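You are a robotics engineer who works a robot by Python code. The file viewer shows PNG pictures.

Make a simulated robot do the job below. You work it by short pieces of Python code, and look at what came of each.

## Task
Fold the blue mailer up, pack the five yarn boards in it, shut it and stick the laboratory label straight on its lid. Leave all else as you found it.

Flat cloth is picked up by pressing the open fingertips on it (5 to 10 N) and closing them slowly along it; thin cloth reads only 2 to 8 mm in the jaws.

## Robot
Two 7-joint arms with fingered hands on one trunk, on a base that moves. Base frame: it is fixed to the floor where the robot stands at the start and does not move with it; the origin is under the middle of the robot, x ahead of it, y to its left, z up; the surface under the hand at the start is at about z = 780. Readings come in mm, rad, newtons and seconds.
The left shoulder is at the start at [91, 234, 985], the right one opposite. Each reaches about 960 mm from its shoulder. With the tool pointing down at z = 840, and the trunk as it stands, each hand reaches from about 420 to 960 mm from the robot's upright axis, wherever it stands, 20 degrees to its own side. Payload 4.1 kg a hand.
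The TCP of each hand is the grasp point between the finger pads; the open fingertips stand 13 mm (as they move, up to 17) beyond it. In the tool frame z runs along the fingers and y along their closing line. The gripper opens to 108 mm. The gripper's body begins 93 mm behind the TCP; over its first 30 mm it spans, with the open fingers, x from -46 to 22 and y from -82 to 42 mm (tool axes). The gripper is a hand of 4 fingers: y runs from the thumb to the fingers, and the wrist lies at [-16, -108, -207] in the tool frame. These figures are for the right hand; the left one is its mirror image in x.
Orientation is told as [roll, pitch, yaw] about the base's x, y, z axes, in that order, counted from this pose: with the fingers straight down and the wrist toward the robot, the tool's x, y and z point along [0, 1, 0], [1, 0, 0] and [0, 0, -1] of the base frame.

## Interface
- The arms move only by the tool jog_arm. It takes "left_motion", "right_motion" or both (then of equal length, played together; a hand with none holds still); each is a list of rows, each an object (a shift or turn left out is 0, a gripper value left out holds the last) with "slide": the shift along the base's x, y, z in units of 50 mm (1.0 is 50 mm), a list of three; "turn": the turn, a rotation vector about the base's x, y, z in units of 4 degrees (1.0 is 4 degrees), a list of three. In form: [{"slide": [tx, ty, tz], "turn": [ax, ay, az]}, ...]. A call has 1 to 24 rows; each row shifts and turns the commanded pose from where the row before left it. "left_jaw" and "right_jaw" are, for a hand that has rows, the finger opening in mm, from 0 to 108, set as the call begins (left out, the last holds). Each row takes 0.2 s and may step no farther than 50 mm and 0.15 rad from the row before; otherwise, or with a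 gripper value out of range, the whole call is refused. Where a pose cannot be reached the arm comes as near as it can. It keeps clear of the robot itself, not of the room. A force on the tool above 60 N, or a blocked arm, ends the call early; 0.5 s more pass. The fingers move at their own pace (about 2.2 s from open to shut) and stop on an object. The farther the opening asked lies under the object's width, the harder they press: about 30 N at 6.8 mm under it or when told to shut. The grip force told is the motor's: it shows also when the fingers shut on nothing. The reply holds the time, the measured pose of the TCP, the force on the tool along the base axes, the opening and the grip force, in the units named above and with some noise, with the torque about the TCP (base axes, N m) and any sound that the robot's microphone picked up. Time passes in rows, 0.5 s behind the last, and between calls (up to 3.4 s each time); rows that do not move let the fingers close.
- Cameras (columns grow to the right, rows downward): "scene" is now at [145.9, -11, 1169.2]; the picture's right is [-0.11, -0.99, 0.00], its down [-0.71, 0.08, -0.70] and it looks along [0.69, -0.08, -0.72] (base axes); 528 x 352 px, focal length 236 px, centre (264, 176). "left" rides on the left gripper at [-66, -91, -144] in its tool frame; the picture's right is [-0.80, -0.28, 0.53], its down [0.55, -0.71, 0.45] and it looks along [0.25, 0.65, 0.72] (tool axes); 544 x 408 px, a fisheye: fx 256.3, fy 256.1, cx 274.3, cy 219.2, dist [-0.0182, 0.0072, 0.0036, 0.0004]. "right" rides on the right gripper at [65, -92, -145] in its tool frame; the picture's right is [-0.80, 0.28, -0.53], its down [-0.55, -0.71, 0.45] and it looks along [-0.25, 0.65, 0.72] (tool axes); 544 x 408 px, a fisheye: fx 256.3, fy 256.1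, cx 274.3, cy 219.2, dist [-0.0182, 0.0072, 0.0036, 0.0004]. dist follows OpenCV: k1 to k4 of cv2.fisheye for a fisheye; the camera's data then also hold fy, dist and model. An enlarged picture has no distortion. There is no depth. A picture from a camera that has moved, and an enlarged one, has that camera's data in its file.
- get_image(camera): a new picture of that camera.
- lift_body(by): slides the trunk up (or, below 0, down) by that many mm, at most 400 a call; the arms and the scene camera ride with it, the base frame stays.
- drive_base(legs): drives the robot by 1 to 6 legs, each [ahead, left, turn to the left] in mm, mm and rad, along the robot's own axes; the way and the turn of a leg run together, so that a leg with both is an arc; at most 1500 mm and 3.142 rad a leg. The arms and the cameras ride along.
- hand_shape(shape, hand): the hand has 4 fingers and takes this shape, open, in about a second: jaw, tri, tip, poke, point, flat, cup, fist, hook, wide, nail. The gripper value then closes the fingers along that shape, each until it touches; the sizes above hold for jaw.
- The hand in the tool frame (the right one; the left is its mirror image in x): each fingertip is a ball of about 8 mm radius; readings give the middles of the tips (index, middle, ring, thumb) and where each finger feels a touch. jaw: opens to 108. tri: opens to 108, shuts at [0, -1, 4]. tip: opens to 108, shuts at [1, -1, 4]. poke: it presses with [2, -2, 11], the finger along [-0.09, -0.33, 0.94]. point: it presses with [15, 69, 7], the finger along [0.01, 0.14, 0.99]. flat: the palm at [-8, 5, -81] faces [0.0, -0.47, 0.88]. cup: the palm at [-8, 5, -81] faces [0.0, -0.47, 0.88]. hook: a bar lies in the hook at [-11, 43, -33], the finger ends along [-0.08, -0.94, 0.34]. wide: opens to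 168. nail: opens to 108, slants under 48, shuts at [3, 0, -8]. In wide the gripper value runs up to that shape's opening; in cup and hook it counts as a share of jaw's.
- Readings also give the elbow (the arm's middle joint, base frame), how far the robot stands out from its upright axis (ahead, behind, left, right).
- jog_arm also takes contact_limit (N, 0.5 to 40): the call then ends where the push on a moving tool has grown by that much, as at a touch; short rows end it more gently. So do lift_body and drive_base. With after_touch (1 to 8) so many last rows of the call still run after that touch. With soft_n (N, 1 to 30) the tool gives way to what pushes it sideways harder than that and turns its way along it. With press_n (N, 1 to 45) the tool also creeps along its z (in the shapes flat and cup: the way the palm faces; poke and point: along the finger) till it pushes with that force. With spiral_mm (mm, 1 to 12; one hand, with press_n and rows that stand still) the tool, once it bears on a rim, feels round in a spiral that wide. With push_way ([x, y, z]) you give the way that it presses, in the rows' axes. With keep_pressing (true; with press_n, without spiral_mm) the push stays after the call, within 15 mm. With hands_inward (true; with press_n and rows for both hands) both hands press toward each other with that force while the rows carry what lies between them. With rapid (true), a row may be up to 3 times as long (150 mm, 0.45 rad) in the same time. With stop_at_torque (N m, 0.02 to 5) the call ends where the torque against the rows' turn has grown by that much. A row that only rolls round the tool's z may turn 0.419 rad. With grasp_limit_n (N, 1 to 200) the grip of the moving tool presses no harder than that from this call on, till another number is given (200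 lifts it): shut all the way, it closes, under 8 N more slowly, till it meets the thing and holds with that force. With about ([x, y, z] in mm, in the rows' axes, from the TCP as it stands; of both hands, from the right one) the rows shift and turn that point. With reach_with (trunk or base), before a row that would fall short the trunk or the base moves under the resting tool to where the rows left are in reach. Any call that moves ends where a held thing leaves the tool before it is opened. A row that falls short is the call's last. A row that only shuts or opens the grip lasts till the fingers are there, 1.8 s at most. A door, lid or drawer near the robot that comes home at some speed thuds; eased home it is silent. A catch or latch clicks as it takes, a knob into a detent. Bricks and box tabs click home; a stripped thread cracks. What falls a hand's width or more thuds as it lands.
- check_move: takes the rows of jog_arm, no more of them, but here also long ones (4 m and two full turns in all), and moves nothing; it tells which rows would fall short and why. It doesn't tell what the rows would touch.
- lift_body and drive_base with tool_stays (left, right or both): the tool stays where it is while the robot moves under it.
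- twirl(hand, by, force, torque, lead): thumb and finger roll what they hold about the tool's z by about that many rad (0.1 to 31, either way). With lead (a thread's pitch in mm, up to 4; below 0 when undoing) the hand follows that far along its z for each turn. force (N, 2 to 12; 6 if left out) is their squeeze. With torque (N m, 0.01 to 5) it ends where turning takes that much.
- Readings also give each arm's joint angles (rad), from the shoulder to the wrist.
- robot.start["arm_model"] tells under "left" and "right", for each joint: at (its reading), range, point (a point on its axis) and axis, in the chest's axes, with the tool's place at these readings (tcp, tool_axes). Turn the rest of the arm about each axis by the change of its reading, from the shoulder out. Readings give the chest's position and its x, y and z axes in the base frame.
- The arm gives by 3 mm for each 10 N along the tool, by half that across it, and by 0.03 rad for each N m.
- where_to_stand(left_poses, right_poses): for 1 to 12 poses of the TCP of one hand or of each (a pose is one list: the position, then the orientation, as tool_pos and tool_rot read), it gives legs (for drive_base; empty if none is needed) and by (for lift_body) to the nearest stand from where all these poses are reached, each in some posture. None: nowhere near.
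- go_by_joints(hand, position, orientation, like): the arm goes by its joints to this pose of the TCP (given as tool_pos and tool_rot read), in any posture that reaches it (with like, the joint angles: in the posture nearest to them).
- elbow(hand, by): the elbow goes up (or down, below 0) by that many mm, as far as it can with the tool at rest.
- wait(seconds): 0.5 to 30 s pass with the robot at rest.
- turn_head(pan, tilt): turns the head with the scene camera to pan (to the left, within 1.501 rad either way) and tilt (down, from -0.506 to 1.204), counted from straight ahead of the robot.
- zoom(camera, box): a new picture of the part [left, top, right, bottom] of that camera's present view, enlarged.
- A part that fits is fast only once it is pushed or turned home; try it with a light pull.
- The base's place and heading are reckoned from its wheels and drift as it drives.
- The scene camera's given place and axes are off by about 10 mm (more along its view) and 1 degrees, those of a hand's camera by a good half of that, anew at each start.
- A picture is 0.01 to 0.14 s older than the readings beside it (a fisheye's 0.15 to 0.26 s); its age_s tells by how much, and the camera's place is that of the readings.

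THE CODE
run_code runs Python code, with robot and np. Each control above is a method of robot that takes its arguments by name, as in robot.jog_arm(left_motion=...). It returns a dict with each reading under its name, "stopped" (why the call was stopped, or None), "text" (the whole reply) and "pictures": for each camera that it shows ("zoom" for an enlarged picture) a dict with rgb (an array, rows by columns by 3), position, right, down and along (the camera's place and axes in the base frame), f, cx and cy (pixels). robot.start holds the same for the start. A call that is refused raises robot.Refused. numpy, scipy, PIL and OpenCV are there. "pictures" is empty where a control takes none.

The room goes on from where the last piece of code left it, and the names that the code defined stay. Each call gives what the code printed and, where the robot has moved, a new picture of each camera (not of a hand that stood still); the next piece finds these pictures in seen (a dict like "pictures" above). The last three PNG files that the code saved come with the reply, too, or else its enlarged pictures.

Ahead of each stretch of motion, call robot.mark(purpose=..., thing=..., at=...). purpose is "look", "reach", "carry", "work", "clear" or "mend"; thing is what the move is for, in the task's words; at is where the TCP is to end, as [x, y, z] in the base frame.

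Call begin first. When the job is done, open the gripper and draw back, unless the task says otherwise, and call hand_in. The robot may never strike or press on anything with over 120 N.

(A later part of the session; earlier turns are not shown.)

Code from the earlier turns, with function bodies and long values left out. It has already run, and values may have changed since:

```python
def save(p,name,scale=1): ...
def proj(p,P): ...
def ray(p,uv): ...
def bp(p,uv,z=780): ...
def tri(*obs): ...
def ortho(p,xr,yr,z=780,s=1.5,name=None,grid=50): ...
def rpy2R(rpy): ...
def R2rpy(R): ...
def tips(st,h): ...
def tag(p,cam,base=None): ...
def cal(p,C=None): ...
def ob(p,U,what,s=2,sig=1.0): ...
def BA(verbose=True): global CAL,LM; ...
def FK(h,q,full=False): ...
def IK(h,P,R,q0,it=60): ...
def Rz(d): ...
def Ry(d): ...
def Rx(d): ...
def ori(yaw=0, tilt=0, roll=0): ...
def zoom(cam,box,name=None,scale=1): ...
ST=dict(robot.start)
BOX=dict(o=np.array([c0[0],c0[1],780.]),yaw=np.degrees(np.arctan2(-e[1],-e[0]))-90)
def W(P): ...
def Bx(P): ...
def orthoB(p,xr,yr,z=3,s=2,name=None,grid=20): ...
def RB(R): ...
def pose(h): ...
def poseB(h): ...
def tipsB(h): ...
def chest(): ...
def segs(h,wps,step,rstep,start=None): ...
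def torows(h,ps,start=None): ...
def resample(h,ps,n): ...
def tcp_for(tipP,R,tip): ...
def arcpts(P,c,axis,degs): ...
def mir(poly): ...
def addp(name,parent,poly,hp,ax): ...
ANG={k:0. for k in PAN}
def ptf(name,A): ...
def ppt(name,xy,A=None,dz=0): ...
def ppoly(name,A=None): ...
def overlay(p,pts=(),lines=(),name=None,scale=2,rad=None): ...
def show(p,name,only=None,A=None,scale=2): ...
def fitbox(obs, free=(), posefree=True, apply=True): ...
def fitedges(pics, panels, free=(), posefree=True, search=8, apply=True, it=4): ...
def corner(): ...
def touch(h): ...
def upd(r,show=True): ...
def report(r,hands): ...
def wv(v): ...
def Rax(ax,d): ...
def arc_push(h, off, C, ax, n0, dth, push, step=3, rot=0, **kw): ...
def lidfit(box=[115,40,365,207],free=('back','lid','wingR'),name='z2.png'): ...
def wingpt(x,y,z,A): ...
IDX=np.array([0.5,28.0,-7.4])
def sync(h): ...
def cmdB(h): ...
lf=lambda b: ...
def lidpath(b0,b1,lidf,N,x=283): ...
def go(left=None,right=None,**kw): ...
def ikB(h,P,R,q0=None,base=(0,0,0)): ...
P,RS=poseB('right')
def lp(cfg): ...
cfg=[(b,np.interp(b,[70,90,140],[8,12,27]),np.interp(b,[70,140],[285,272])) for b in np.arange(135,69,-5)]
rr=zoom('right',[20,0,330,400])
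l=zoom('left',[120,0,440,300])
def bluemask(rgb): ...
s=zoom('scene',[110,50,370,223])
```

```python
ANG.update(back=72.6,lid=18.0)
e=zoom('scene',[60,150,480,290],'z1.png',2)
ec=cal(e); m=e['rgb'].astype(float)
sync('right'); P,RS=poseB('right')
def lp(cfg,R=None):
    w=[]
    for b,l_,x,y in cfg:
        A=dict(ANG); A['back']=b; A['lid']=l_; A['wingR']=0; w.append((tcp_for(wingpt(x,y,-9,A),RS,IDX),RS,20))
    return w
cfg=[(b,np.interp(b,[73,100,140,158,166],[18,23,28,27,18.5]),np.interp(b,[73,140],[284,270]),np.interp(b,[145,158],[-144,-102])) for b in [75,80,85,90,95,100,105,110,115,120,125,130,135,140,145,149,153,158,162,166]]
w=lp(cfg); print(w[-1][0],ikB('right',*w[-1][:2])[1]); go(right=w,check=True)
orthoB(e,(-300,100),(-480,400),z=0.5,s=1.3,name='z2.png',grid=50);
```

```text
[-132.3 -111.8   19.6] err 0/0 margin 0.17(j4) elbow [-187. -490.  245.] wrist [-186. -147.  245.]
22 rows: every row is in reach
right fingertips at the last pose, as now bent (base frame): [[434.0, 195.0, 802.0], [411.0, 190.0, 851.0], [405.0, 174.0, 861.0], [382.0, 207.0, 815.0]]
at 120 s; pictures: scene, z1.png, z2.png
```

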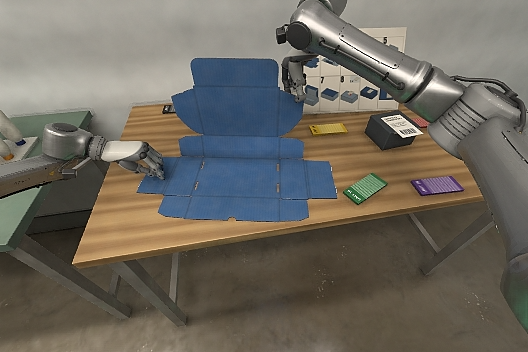

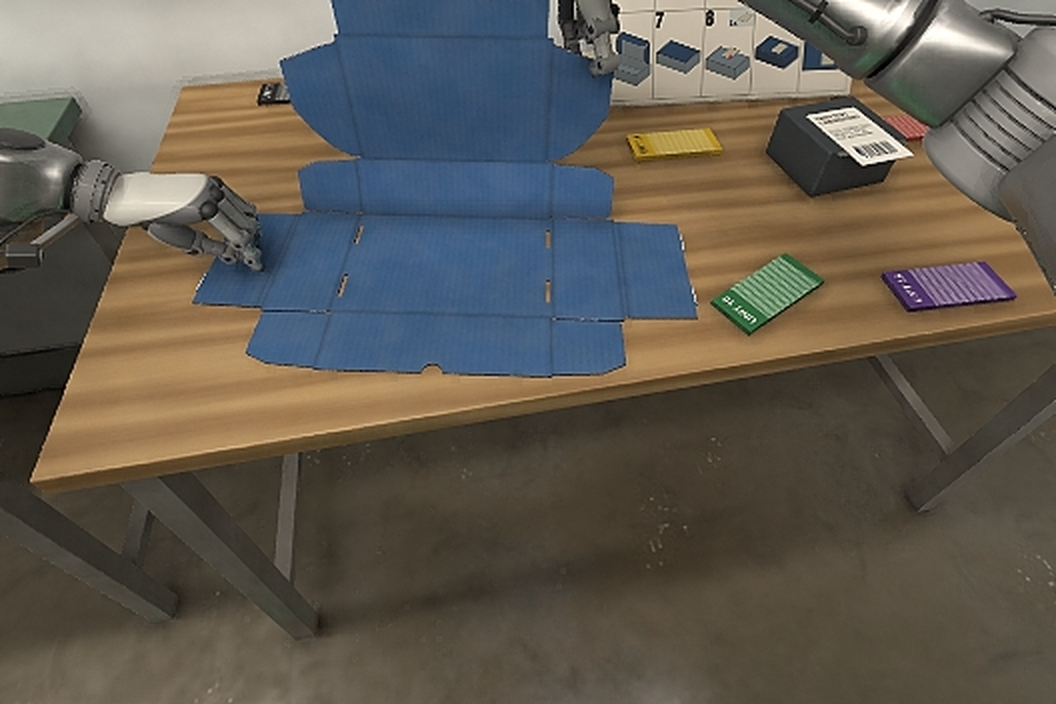

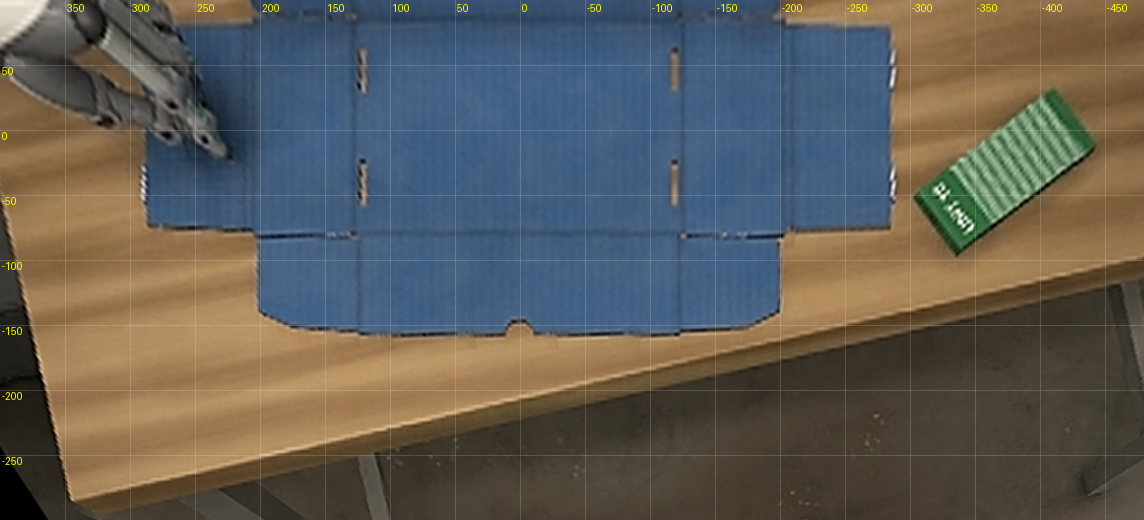

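```python
TE=[W((-283,345,0)),W((-98,-480,0))]; TL=[W((-283,345,0)),W((-65,398,0))]
robot.mark(purpose='work',thing='blue mailer (fold the back wall flat to set its crease)',at=W(w[-1][0]).tolist())
r=go(right=w,hold=2)
ANG.update(back=166,lid=18.5,wingR=0)
s=zoom('scene',[110,120,370,293])
fitedges([s],['fearL','fearR','inR','inL','outR'],search=8,it=5); show(s,'z1.png')
l=zoom('left',[220,80,440,300]); show(l,'z2.png')
```

```text
t=125.5 
  left F [ 0.8 -1.9 14.4]
  right P [-131.5 -110.5   23.3] rpy [ 0.2 11.7 18.8] F [0.83, -1.08, 7.56] w 39.3 g 0.2 lag [-0.8 -1.3 -3.7] touch [[-100.8, -96.3, 18.5], None, None, None]
shift [0.52, 0.43, -0.05] {} n [33] rms 0.39
at 125 s; pictures: scene, right, z1.png, z2.png
```

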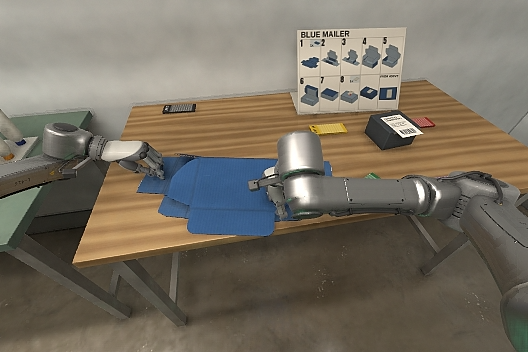

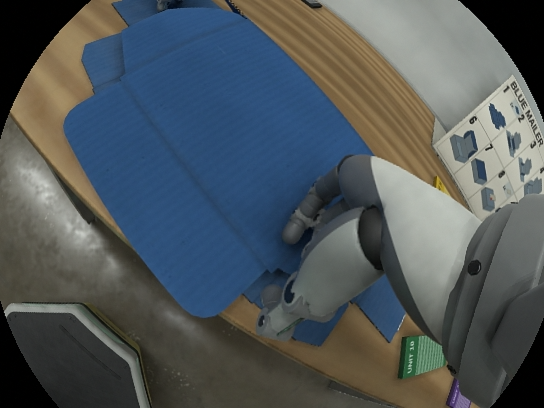

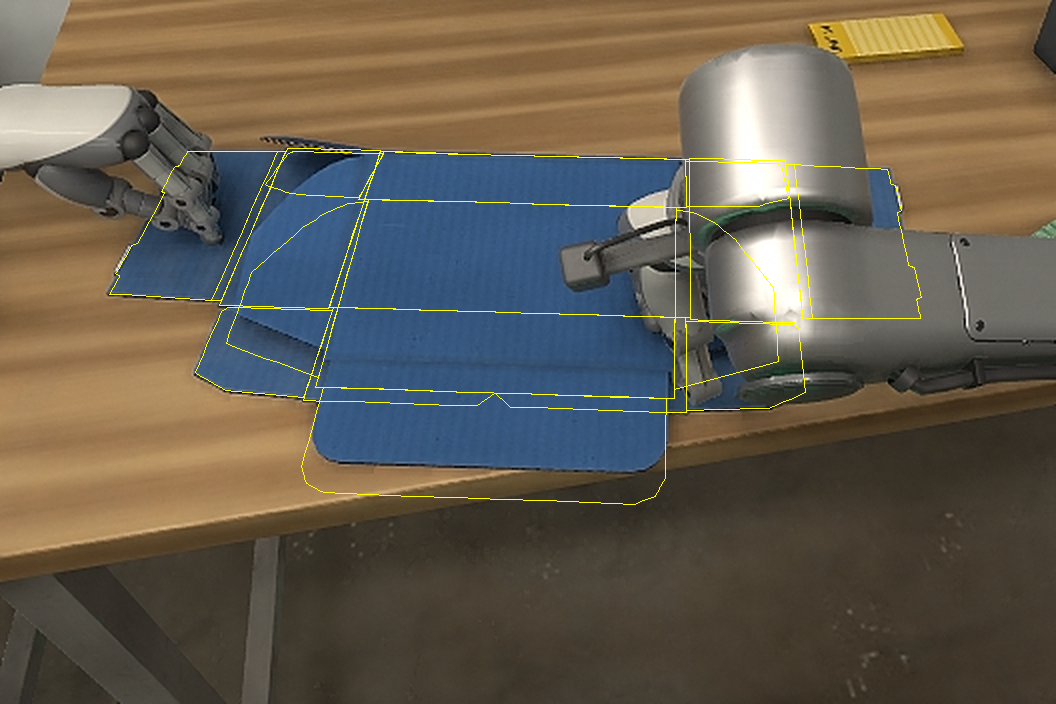

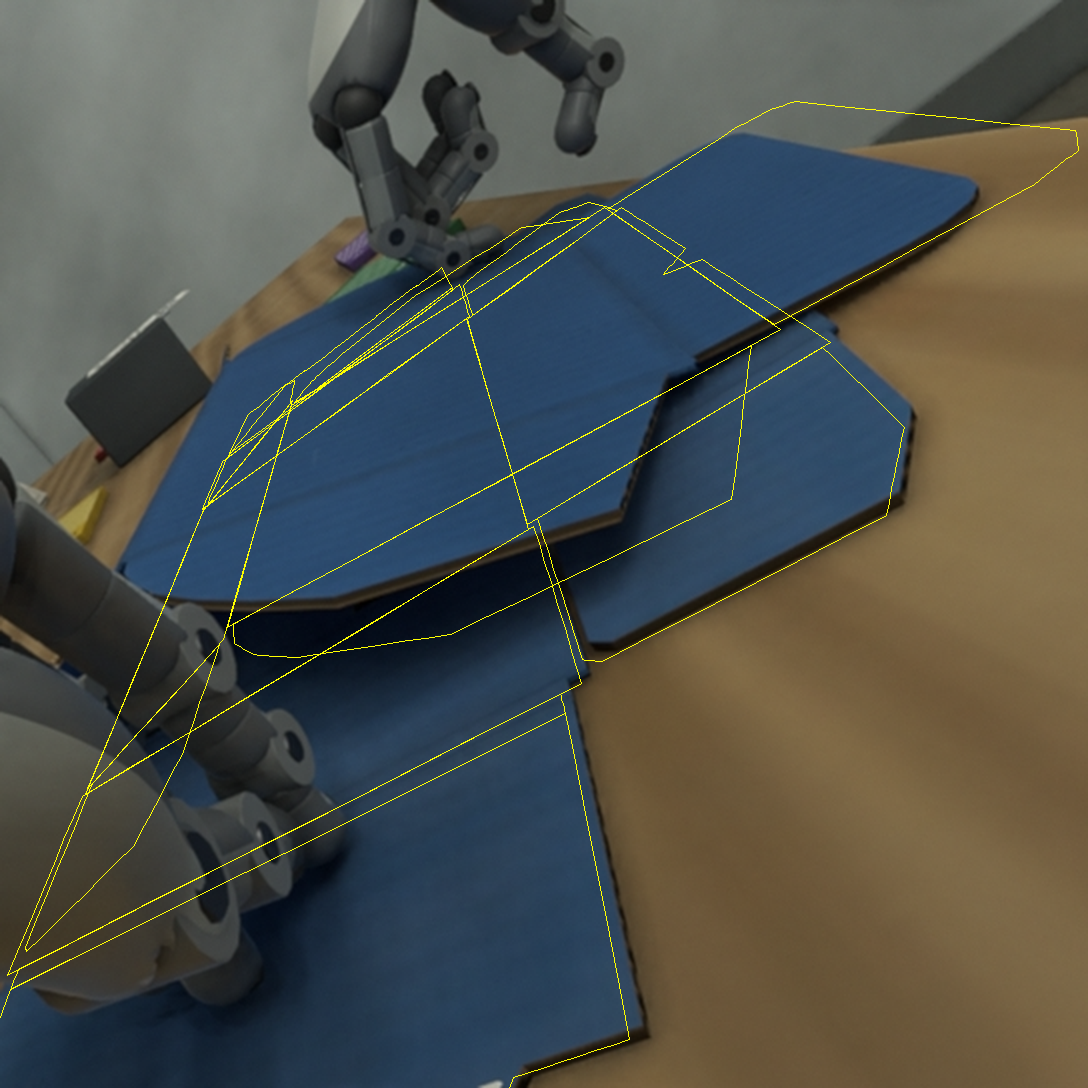

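```python
ANG.update(back=128,lid=65)
fitbox([(l,(622,512),'wingL',(287.5,182)),(l,(335,600),'wingL',(228.5,182)),(l,(680,367),'lid',(317.8,114.5)),(s,(261,138),'bearL',(140,199)),(s,(240,316),'wingL',(287.5,182)),(s,(325,359),'lid',(317.8,114.5))],free=['back','lid'],posefree=False)
robot.mark(purpose='carry',thing='blue mailer (square it and slide its front wall over the table edge)',at=W((-195,-85,22)).tolist())
r=upd(robot.drive_base(legs=[[-85,40,0]],tool_stays='both'),False)
sync('right'); sync('left'); report(r,['left','right'])
PL,RL=cmdB('left'); PR,RR=cmdB('right'); wl=[];wr=[]
for u in np.linspace(0,1,17)[1:]:
    Q=Rz(10.5*u); t=np.array([-79.4,43.7,0])*u
    wl.append((Q@PL+t,Q@RL)); wr.append((Q@PR+t,Q@RR))
go(left=wl,right=wr,check=True)
r=go(left=wl,right=wr,hold=1,press_n=8,push_way=[0,0,-1])
BOX['o']=W([-79.4,43.7,0]); BOX['yaw']+=10.5
s=zoom('scene',[110,120,370,293])
fitedges([s],['fearL','inR','inL','outR'],search=14,it=6); show(s,'z1.png'); print(BOX,Bx(TE[0]),Bx(TE[1]),Bx(chest()[0]))
```

```text
shift [-0.0, -0.0, 0.0] {'back': 140.4, 'lid': 53.4} res [3.2, 5.0, 6.1, 6.9, 4.8, 1.6]
t=131.3 
  left P [-15.  241.7  11.9] rpy [  0.6 -25.  -78.8] F [-5.77, -2.88, 15.8] w 0.1 g 30.1 lag [ 1.1 -0.4 -4.2] touch [None, [-7.8, 251.1, 3.9], None, None]
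  right P [-132.1 -111.    22.9] rpy [ 0.2 11.6 19.1] F [-1.3, 1.41, 6.6] w 39.1 g 0.1 lag [ 0.  -0.3 -1.9] touch [[-102.2, -95.8, 18.1], None, None, None]
16 rows: every row is in reach
left fingertips at the last pose, as now bent (base frame): [[602.0, 519.0, 784.0], [629.0, 536.0, 783.0], [642.0, 521.0, 785.0], [610.0, 522.0, 790.0]]
right fingertips at the last pose, as now bent (base frame): [[402.0, 250.0, 805.0], [379.0, 241.0, 853.0], [376.0, 224.0, 863.0], [348.0, 252.0, 817.0]]
t=132.3 left hand out of reach, approached as far as the arm can: row 1 (row 1: joint 4 at its end (1 is at the shoulder); short by 4.0 mm and 0.0 rad)
  left P [-16.7 243.3  12.6] rpy [  0.6 -24.8 -78.3] F [3.69, -1.39, 12.4] w 0.1 g 30.4 lag [-0.4 -0.4 -3.3] touch [None, [-9.5, 253.2, 3.0], None, None]
  right P [-133.9 -109.7   23. ] rpy [ 0.4 11.2 19.4] F [0.17, -0.97, 6.0] w 40.6 g 0.0 lag [-0.2  0.1 -1.8] touch [[-102.4, -95.6, 17.6], None, None, None]
!!! fell short
shift [32.78, -7.5, -1.74] {} n [16] rms 1.31
{'o': array([565.4, 281.5, 780. ]), 'yaw': np.float64(-24.918496785703027)} [-189.3  334.7    0. ] [-131.3 -508.8    0. ] [-699.1  -17.1  318.6]
at 132 s; pictures: scene, z1.png
```

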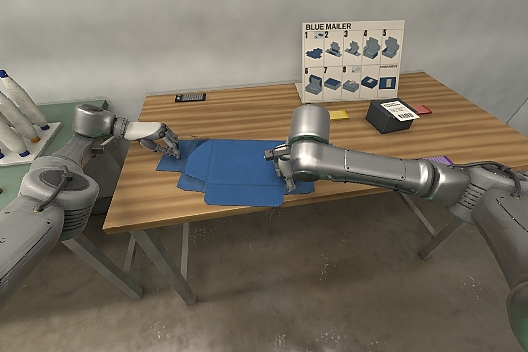

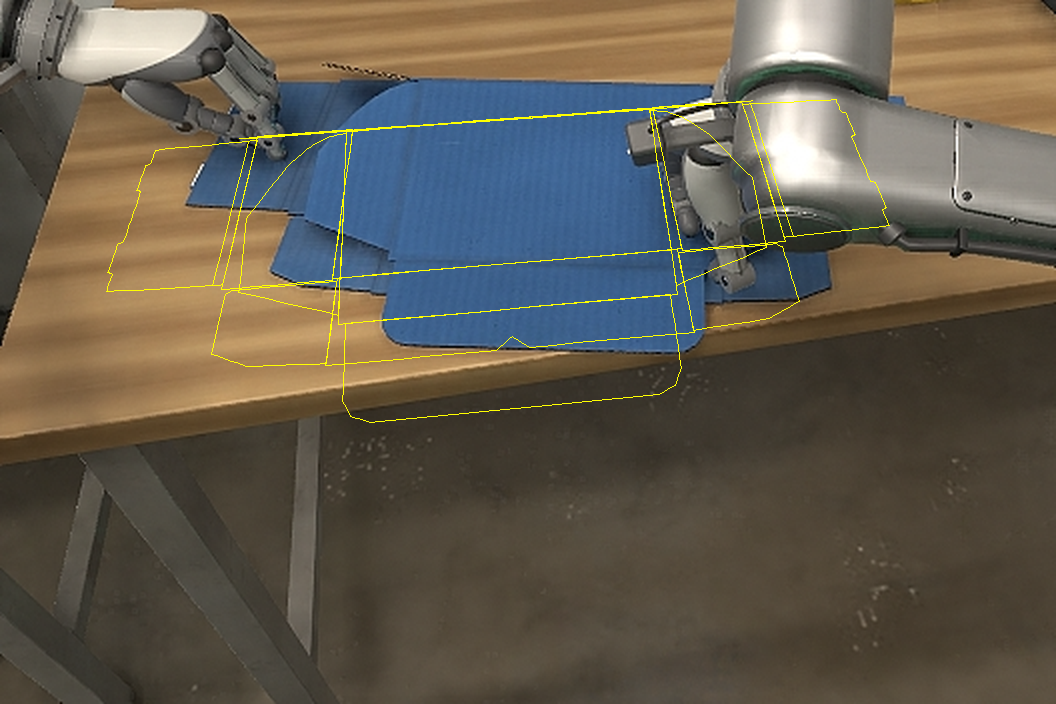

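```python
BOX.update(o=np.array([579.9,220.9,780.]),yaw=-33.67); ANG.update(back=136,lid=57)
fitedges([s],['fearL','fearR','inL','outL'],search=6,it=5); show(s,'z1.png'); print(BOX,ST['left_joint angles'])
sync('right'); sync('left')
PL,RL=cmdB('left'); PR,RR=cmdB('right'); wl=[];wr=[]; cL_=np.array([-9.5,253,PL[2]])
for u in np.linspace(0,1,17)[1:]:
    Q=Rz(10.5*u); t=np.array([-79.4,43.7,0])*u; Q2=Rz(6*min(1,u*8))
    wl.append((Q@(cL_+Q2@(PL-cL_))+t,Q@Q2@RL)); wr.append((Q@PR+t,Q@RR))
print(ikB('left',*wl[0]),ikB('left',*wl[1]))
r=go(left=wl,right=wr,hold=1,press_n=8,push_way=[0,0,-1])
if 'out of reach' not in r['text']:
    BOX['o']=W([-79.4,43.7,0]); BOX['yaw']+=10.5
s=zoom('scene',[90,120,350,293]); show(s,'z1.png')
```

```text
shift [1.1, 1.41, 0.1] {} n [42] rms 0.74
{'o': array([581.6, 221.5, 780. ]), 'yaw': np.float64(-33.56923391446559)} [1.178, 0.447, -1.871, 0.007, 0.14, 1.597, 1.166]
(array([ 1. ,  0.6, -0.7,  0.4, -1. ,  1.4,  1.4]), 'err 0/0 margin 0.34(j4) elbow [-381.  345.  189.] wrist [-60. 426. 152.]') (array([ 0.9,  0.6, -0.6,  0.6, -1.1,  1.3,  1.5]), 'err 0/0 margin 0.53(j4) elbow [-406.  370.  170.] wrist [-79. 425. 152.]')
t=133.0 left hand out of reach, approached as far as the arm can: row 1 (row 1: joint 4 at its end (1 is at the shoulder); short by 7.0 mm and 0.07 rad)
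  left P [-17.5 242.1  12.6] rpy [  0.5 -24.8 -78.5] F [4.85, -1.7, 14.1] w 0.1 g 29.9 lag [-0.6 -0.5 -3.7] touch [None, [-8.8, 251.5, 4.1], None, None]
  right P [-140.3 -110.1   23.1] rpy [-0.2 11.6 20.1] F [0.39, 0.5, 5.6] w 40.1 g 0.0 lag [-0.2 -0.1 -1.7] touch [[-108.6, -95.6, 17.9], None, None, None]
!!! fell short
at 133 s; pictures: scene, right, z1.png
```

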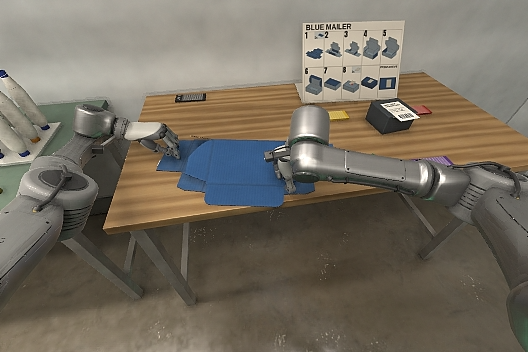

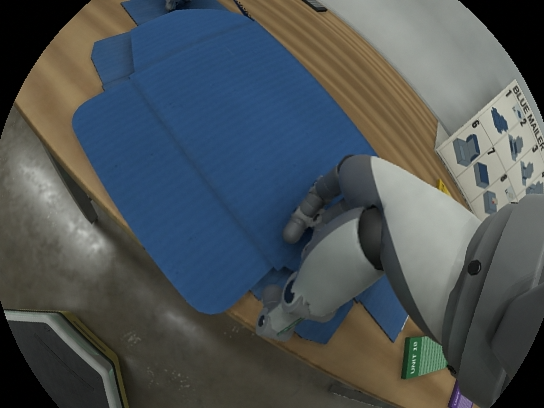

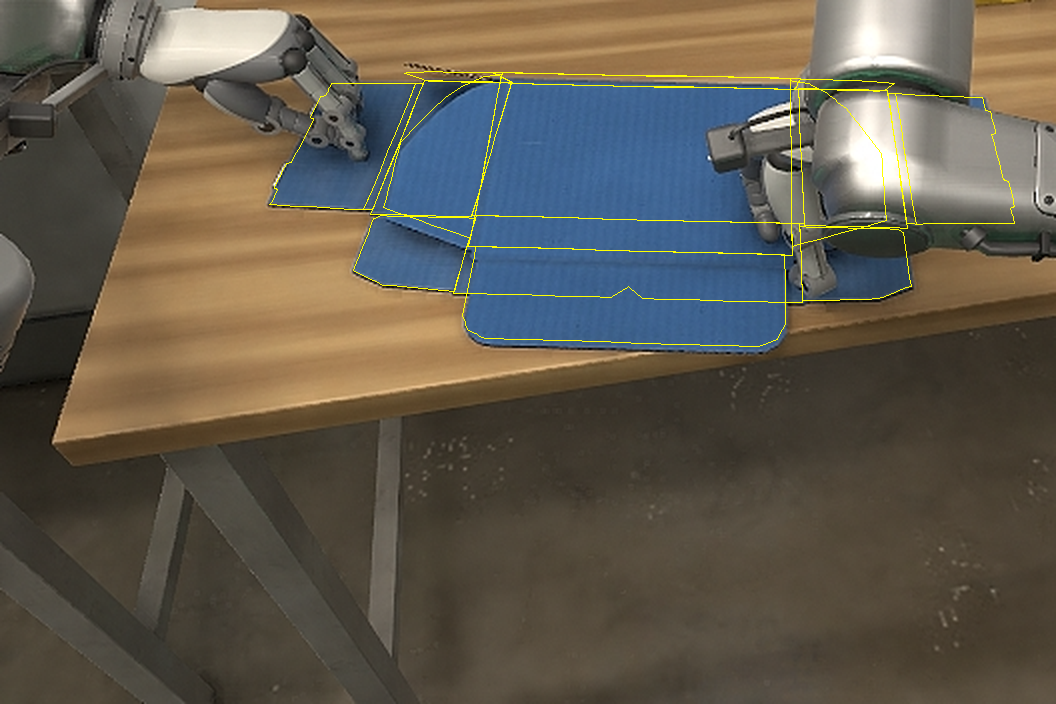

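```python
T=[((60,245,12),ori(-60,25)),((-40,285,12),ori(-50,25)),((-55,105,12),ori(-80,25)),((-75,310,5),ori(-35,10)),((-75,310,5),ori(-80,10)),((-75,165,35),ori(-80,0)),((20,215,45),ori(-90,30)),((-20,110,45),ori(-20,25)),((-150,110,45),ori(-60,10)),((0,80,280),ori(0,0))]
for seed in ([1.0,0.6,-0.7,0.6,-1.0,1.4,1.4],[1.0,0.8,-0.7,1.0,1.7,-1.3,-1.2]):
    print(seed)
    for P,R in T:
        q,sx=ikB('left',P,R,seed); print('  ',P,np.degrees(R2rpy(R)),np.round(q,2).tolist(),sx)
```

```text
[1.0, 0.6, -0.7, 0.6, -1.0, 1.4, 1.4]
   (60, 245, 12) [  0. -25. -60.] [1.31, 0.45, -2.55, 0.26, 1.06, 1.23, 1.21] err 52/8 margin 0.02(j3) elbow [-344.  298.  228.] wrist [-21. 396. 166.]
   (-40, 285, 12) [ -0. -25. -50.] [0.77, 0.81, -0.68, 0.98, -0.99, 0.9, 1.8] err 0/0 margin 0.95(j4) elbow [-480.  438.  157.] wrist [-147.  438.  154.]
   (-55, 105, 12) [  0. -25. -80.] [0.95, 0.56, -0.84, 0.84, -0.97, 1.19, 1.6] err 0/0 margin 0.81(j4) elbow [-399.  351.  162.] wrist [-71. 291. 154.]
   (-75, 310, 5) [ -0. -10. -35.] [0.87, 1.05, -0.98, 1.25, -1.26, 0.67, 2.41] err 0/0 margin 0.59(j7) elbow [-502.  486.  228.] wrist [-182.  405.  190.]
   (-75, 310, 5) [  0. -10. -80.] [1.04, 0.77, -0.97, 0.61, -0.97, 1.43, 1.41] err 0/0 margin 0.57(j4) elbow [-412.  408.  219.] wrist [-84. 453. 190.]
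   (-75, 165, 35) [  0.   0. -80.] [1.14, 0.74, -1.07, 1.0, -1.18, 1.22, 1.89] err 0/0 margin 0.79(j6) elbow [-389.  390.  244.] wrist [-78. 274. 242.]
   (20, 215, 45) [ -0. -30. -90.] [1.41, 0.5, -2.55, 0.43, 1.18, 1.76, 0.9] err 129/26 margin 0.02(j3) elbow [-336.  308.  274.] wrist [-15. 405. 199.]
   (-20, 110, 45) [  0. -25. -20.] [0.57, 0.04, 0.15, 1.58, -2.66, 1.15, 2.68] err 0/0 margin 0.21(j5) elbow [-475.  204.   13.] wrist [-189.  189.  187.]
   (-150, 110, 45) [  0. -10. -60.] [0.99, 0.95, -1.05, 1.59, -1.37, 0.77, 2.52] err 0/0 margin 0.48(j7) elbow [-459.  458.  235.] wrist [-207.  241.  230.]
   (0, 80, 280) [0. 0. 0.] [1.26, 0.12, 0.12, 1.33, -2.84, 1.88, 2.98] err 29/20 margin 0.02(j5) elbow [-318.  190.  235.] wrist [-122.   99.  493.]
[1.0, 0.8, -0.7, 1.0, 1.7, -1.3, -1.2]
   (60, 245, 12) [  0. -25. -60.] [1.15, 0.42, -0.19, 0.47, 1.57, -1.29, -1.36] err 10/0 margin 0.44(j4) elbow [-347.  302.  223.] wrist [-27. 409. 155.]
   (-40, 285, 12) [ -0. -25. -50.] [0.7, 0.78, -0.43, 1.39, 1.69, -0.95, -0.82] err 0/0 margin 1.05(j6) elbow [-491.  436.  141.] wrist [-147.  438.  154.]
   (-55, 105, 12) [  0. -25. -80.] [0.89, 0.54, -0.53, 1.26, 1.8, -1.24, -1.08] err 0/0 margin 0.77(j6) elbow [-410.  351.  144.] wrist [-71. 291. 154.]
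   (-75, 310, 5) [ -0. -10. -35.] [0.73, 0.98, -0.72, 1.66, 1.31, -0.82, -0.16] err 0/0 margin 0.85(j4) elbow [-518.  480.  187.] wrist [-182.  405.  190.]
   (-75, 310, 5) [  0. -10. -80.] [0.97, 0.77, -0.62, 1.04, 1.86, -1.45, -1.28] err 0/0 margin 0.56(j6) elbow [-425.  417.  209.] wrist [-84. 453. 190.]
   (-75, 165, 35) [  0.   0. -80.] [1.07, 0.73, -0.84, 1.43, 1.69, -1.28, -0.81] err 0/0 margin 0.73(j6) elbow [-400.  395.  225.] wrist [-78. 274. 242.]
   (20, 215, 45) [ -0. -30. -90.] [1.22, 0.41, -0.1, 0.4, 1.57, -1.76, -1.6] err 46/3 margin 0.25(j6) elbow [-336.  293.  251.] wrist [-16. 403. 187.]
   (-20, 110, 45) [  0. -25. -20.] [0.68, 0.53, -0.7, 1.77, 0.37, -0.89, 0.56] err 0/0 margin 0.75(j4) elbow [-466.  355.   80.] wrist [-189.  189.  187.]
   (-150, 110, 45) [  0. -10. -60.] [0.83, 0.87, -0.82, 1.99, 1.32, -0.95, -0.13] err 0/0 margin 0.53(j4) elbow [-476.  450.  182.] wrist [-207.  242.  230.]
   (0, 80, 280) [0. 0. 0.] [1.59, 0.68, -1.13, 1.55, 1.14, -1.4, 1.04] err 0/0 margin 0.60(j6) elbow [-344.  328.  394.] wrist [-108.   96.  487.]
at 133 s; pictures: none, as the robot has not moved
```

```python
cp,cR=chest(); q0=np.array(ST['left_joint angles'])
sh=Bx(FK('left',q0,True)[3][1]@cR.T+cp); PL,RL=poseB('left'); print(sh)
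d=PL-sh; axu=np.cross(d,[0,0,1]); axu/=np.linalg.norm(axu)
up=[(sh+Rax(axu,a)@d,Rax(axu,a)@RL) for a in (2,4,6,8,10)]
q1,sx=ikB('left',*up[-1],q0); print(up[-1][0],q1.round(2).tolist(),sx)
q1=q0+np.array([0.19,0,0,0,0,0,0])
for P2,R2 in [((-20,260,130),ori(-55,25)),((-30,260,160),ori(-40,25))]:
    q2,sx=ikB('left',P2,R2,[1.0,0.8,-0.7,1.0,1.7,-1.3,-1.2]); print(q2.round(2).tolist(),sx)
    print(np.array([Bx(FK('left',q1+(q2-q1)*u)[0]@cR.T+cp) for u in np.linspace(0,1,11)]).round().tolist())
```

```text
[-689.   166.8  333.3]
[ 27.7 247.1 134.8] [1.39, 0.61, -1.99, 0.29, 0.27, 1.45, 1.12] err 0/0 margin 0.25(j4) elbow [-346.  333.  287.] wrist [-20. 429. 275.]
[0.9, 0.81, -0.43, 1.39, 1.74, -1.09, -0.72] err 0/0 margin 0.91(j6) elbow [-449.  436.  199.] wrist [-113.  421.  272.]
[[30.0, 209.0, 146.0], [86.0, 212.0, 158.0], [134.0, 240.0, 171.0], [167.0, 284.0, 172.0], [184.0, 329.0, 155.0], [183.0, 360.0, 126.0], [168.0, 367.0, 95.0], [139.0, 351.0, 75.0], [99.0, 321.0, 75.0], [45.0, 287.0, 96.0], [-20.0, 260.0, 130.0]]
[0.87, 0.97, -0.57, 1.68, 1.48, -0.82, -0.22] err 0/0 margin 0.83(j4) elbow [-486.  473.  221.] wrist [-162.  392.  302.]
[[30.0, 209.0, 146.0], [73.0, 210.0, 147.0], [110.0, 226.0, 153.0], [138.0, 253.0, 156.0], [154.0, 283.0, 154.0], [157.0, 308.0, 145.0], [147.0, 320.0, 134.0], [123.0, 318.0, 129.0], [86.0, 303.0, 131.0], [35.0, 281.0, 143.0], [-30.0, 260.0, 160.0]]
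at 133 s; pictures: none, as the robot has not moved
```

```python
robot.mark(purpose='mend',thing='blue mailer (free the left arm and hold the side panel again)',at=W((-25,240,12)).tolist())
sync('left')
r=go(left=up)
print(ST['left_joint angles'],poseB('left')[0])
assert poseB('left')[0][2]>100
r=upd(robot.go_by_joints(hand='left',position=W((-30,260,160)).tolist(),orientation=R2rpy(RB(ori(-40,25))).tolist(),like=q2.tolist()),False)
sync('left'); report(r,['left']); print(ST['left_joint angles'])
RH=ori(-65,25)
r=go(left=[((-25,242,30),RH,25),((-25,242,18),RH,6)])
print(ST['left_joint angles'],Bx(ST['left_elbow']))
```

```text
t=135.0 
  left P [ 24.2 246.7 131.6] rpy [ 11.3 -25.3 -83.1] F [-0.22, -1.11, 0.0] w 0.1 g 29.9 lag [3.4 0.4 3.2] touch None
  right F [-0.7 -0.2  5.2]
[1.295, 0.623, -1.297, 0.298, -0.403, 1.456, 1.225] [ 24.2 246.7 131.6]
t=138.2 
  left P [-31.2 260.4 159.5] rpy [ -0.4 -25.  -39.8] F [-0.08, -0.78, 0.1] w 0.1 g 30.0 lag [0. 0. 0.] touch None
  right F [-0.8 -2.   6.6]
[0.852, 0.972, -0.555, 1.703, 1.475, -0.826, -0.202]
t=140.3 
  left P [-23.2 241.9  18.8] rpy [  0.2 -25.  -65.3] F [-0.39, -0.86, 0.3] w 0.1 g 30.3 lag [-1.8  0.1 -0.8] touch None
  right F [-0.9 -1.   5.5]
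[0.876, 0.705, -0.494, 1.161, 1.871, -1.161, -1.093] [-434.6  407.1  166.6]
at 140 s; pictures: scene, left
```

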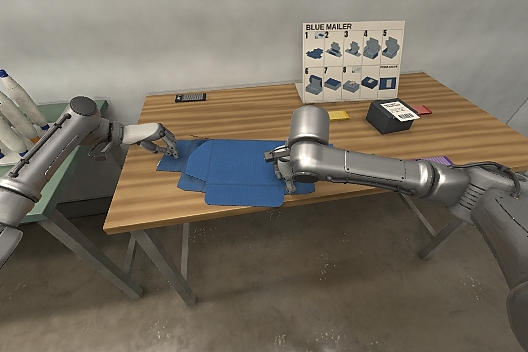

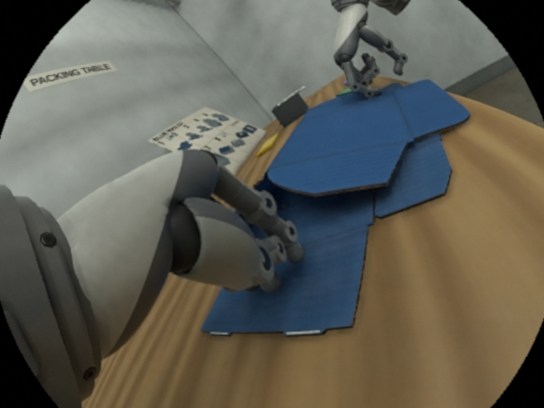

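```python
robot.mark(purpose='carry',thing='blue mailer (square it and slide its front wall over the table edge)',at=W((-195,-90,22)).tolist())
sync('right')
PL,RL=cmdB('left'); PR,RR=cmdB('right'); PL=PL-[0,0,6]
wl=[(PL+[0,0,3],RL),(PL,RL),(PL,RL),(PL,RL)]; wr=[(PR,RR)]*4
for u in np.linspace(0,1,17)[1:]:
    Q=Rz(10.5*u); t=np.array([-79.4,43.7,0])*u
    wl.append((Q@PL+t,Q@RL)); wr.append((Q@PR+t,Q@RR))
r=go(left=wl,right=wr,hold=1,press_n=8,push_way=[0,0,-1])
if 'out of reach' not in r['text']:
    BOX['o']=W([-79.4,43.7,0]); BOX['yaw']+=10.5
s=zoom('scene',[90,120,350,293]); show(s,'z1.png')
```

```text
t=145.1 
  left P [-145.7  276.     9. ] rpy [  0.8 -25.2 -54.8] F [0.41, -2.25, 6.5] w 0.1 g 29.9 lag [ 0.1  0.1 -1.7] touch [None, [-141.9, 284.8, 0.1], None, None]
  right P [-197.3  -87.9   12.8] rpy [ 0.1 11.5 30.8] F [1.27, -1.2, 7.6] w 38.6 g 0.0 lag [-0.4  0.1 -2.2] touch [[-176.2, -71.5, 6.4], None, None, None]
at 145 s; pictures: scene, right, left, z1.png
```

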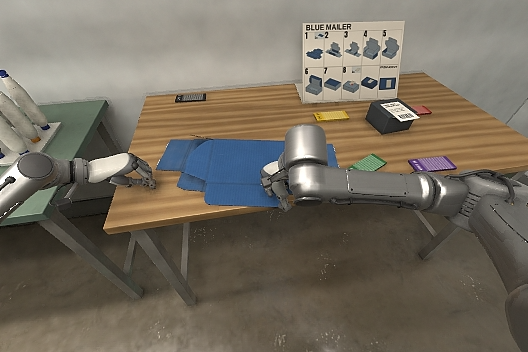

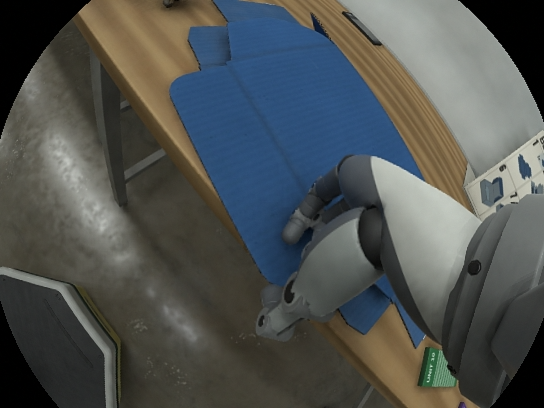

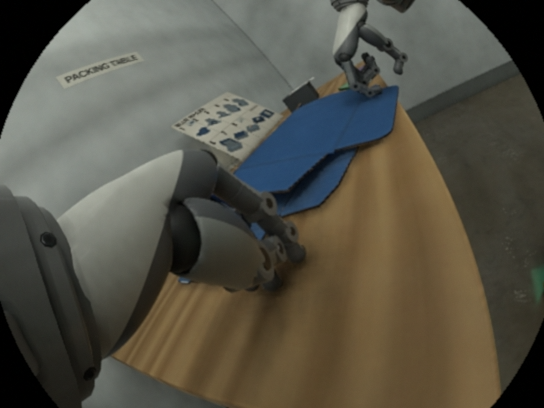

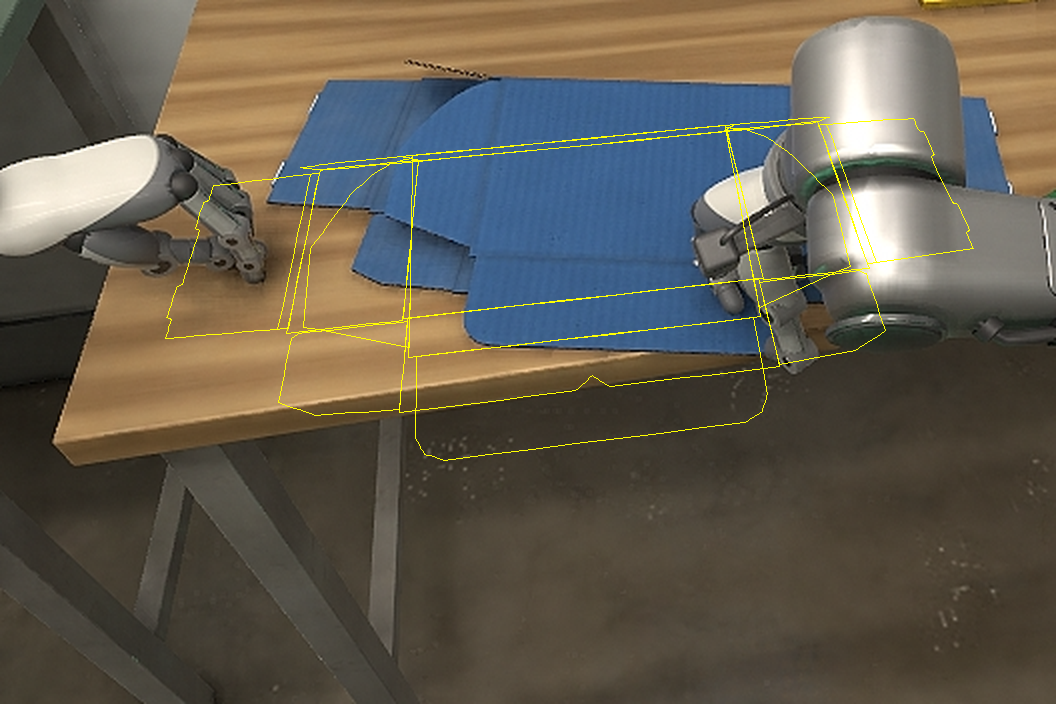

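```python
BOX['yaw']-=10.5; BOX['o']=BOX['o']-Rz(BOX['yaw'])@np.array([-79.4,43.7,0])
fitedges([s],['fearL','inL','outL','inR'],search=6,it=5); print(BOX)
sync('right'); sync('left'); PL,RL=poseB('left'); PR,RR=poseB('right')
RS=ori(19,-12); ANG.update(back=135,lid=58,wingR=0)
def lp(cfg):
    w=[]
    for b,l_,x,y in cfg:
        A=dict(ANG); A['back']=b; A['lid']=l_; A['wingR']=0; w.append((tcp_for(wingpt(x,y,-9,A),RS,IDX),RS,20))
    return w
robot.mark(purpose='mend',thing='blue mailer (hold the side panel again, finger back onto the wing)',at=W((-25,242,12)).tolist())
r=go(left=[(PL+[8,-2,14],RL,10),((-25,242,24),RH,25),((-25,242,17),RH,5)],right=[(PR+[8,-3,6],RR,8)]+lp([(135,54,300,-105),(135,52,278,-140)]))
r=go(left=[(poseB('left')[0],None)],hold=6,press_n=15,push_way=[0,0,-1],keep_pressing=True)
cfg=[(b,np.interp(b,[65,75,130],[24,32,54]),np.interp(b,[65,130],[284,278]),-144) for b in np.arange(130,64,-5)]
w=lp(cfg)
robot.mark(purpose='clear',thing='blue mailer (let the back wall spring up)',at=W(w[-1][0]).tolist())
r=go(right=w,hold=2)
ANG.update(back=74,lid=30)
s=zoom('scene',[110,50,370,223])
fitedges([s],['front','fearL','fearR','inR','inL'],search=6,it=4)
fitedges([s],['lid','tuck','wingL','wingR','bearL','bearR','back'],free=['back','lid'],posefree=False,search=15,it=6); show(s,'z1.png')
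```

```text
shift [1.12, 1.39, -0.29] {} n [49] rms 0.73
{'o': array([583.3, 222. , 780. ]), 'yaw': np.float64(-33.85519791316861)}
t=147.7 
  left P [-24.9 242.6  16. ] rpy [ -0.5 -24.6 -64.6] F [0.22, -0.33, -0.1] w 0.1 g 29.9 lag [-0.1 -0.6  1. ] touch None
  right P [-119.  -152.5   49.7] rpy [-0.1 12.4 19.1] F [-0.3, -0.44, 0.7] w 39.2 g 0.0 lag [-0.9  2.6 -0.4] touch [[-97.0, -141.0, 43.0], None, None, None]
t=149.7 
  left P [-25.2 241.4  11.5] rpy [  0.1 -24.9 -65.2] F [-0.55, -1.89, 13.91] w 0.1 g 30.2 lag [ 0.4 -0.4 -3.7] touch [None, [-19.3, 252.6, 1.7], None, None]
  right F [0.  0.  0.7]
t=155.9 
  left F [-1.7 -2.9 15.1]
  right P [  99.  -156.7  195.6] rpy [-0.2 12.3 19.1] F [0.09, -0.06, -0.04] w 39.3 g 0.1 lag [-1.2  2.8  0.4] touch None
shift [8.16, 4.55, 3.71] {} n [80] rms 0.48
shift [0.0, -0.0, -0.0] {'back': 94.1, 'lid': 16.3} n [67] rms 0.76
at 156 s; pictures: scene, right, left, z1.png
```

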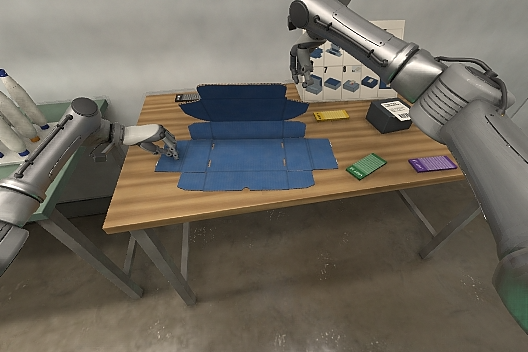

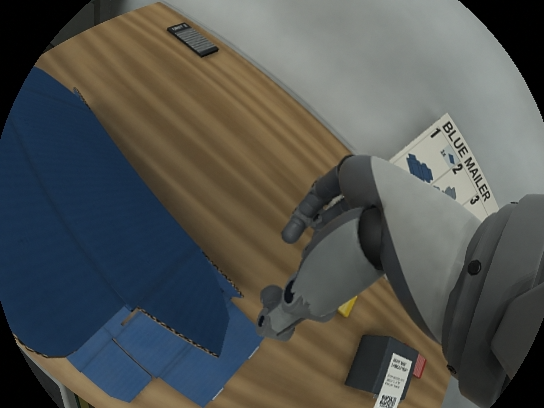

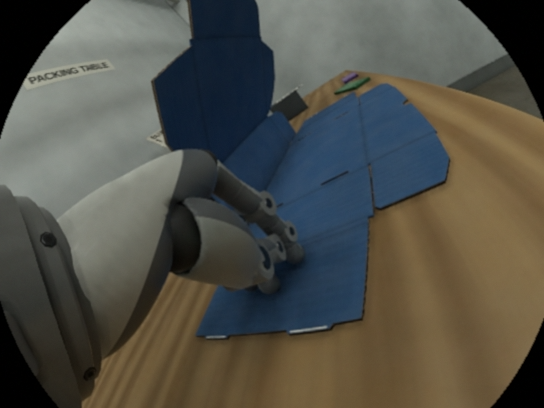

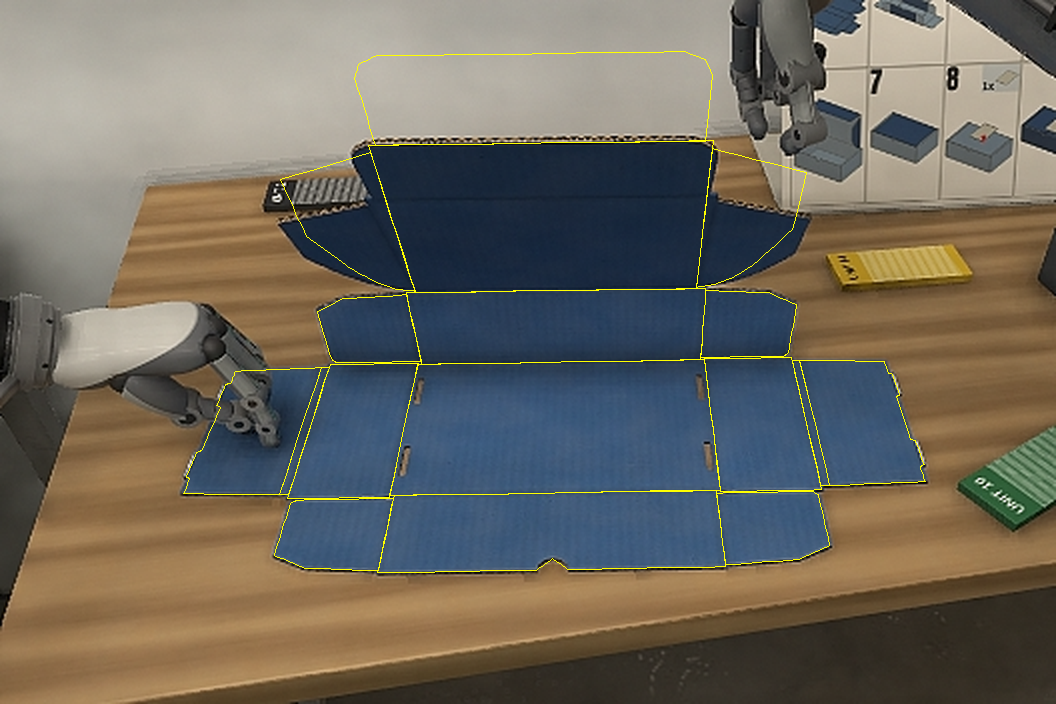

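```python
l=zoom('left',[130,0,420,290])
ANG.update(back=92,lid=38)
fitbox([(s,(279,221),'wingL',(287.5,182)),(s,(810,215),'wingR',(287.5,-182)),(s,(317,310),'bearL',(140,199)),(s,(797,303),'bearR',(140,-199))],free=['back','lid'],posefree=False)
fitedges([s],['lid','tuck','wingL','wingR','bearL','bearR','back'],free=['back','lid'],posefree=False,search=4,it=4); show(s,'z1.png'); show(l,'z2.png')
print(BOX,Bx(chest()[0]),ST['robot x, y, heading'],Bx(TE[0]),Bx(TE[1]))
```

```text
shift [-0.0, -0.0, -0.0] {'back': 91.5, 'lid': 34.5} res [0.7, 0.4, 0.4, 0.4]
shift [0.0, -0.0, -0.0] {'back': 92.2, 'lid': 34.1} n [69] rms 0.45
{'o': array([592.6, 221.2, 780. ]), 'yaw': np.float64(-30.145844621573133)} [-748.9  -40.8  317.3] [-77.6, 563.1, -0.426] [-272.8  354.5    0. ] [-138.2 -480.2    0. ]
at 156 s; pictures: z1.png, z2.png
```

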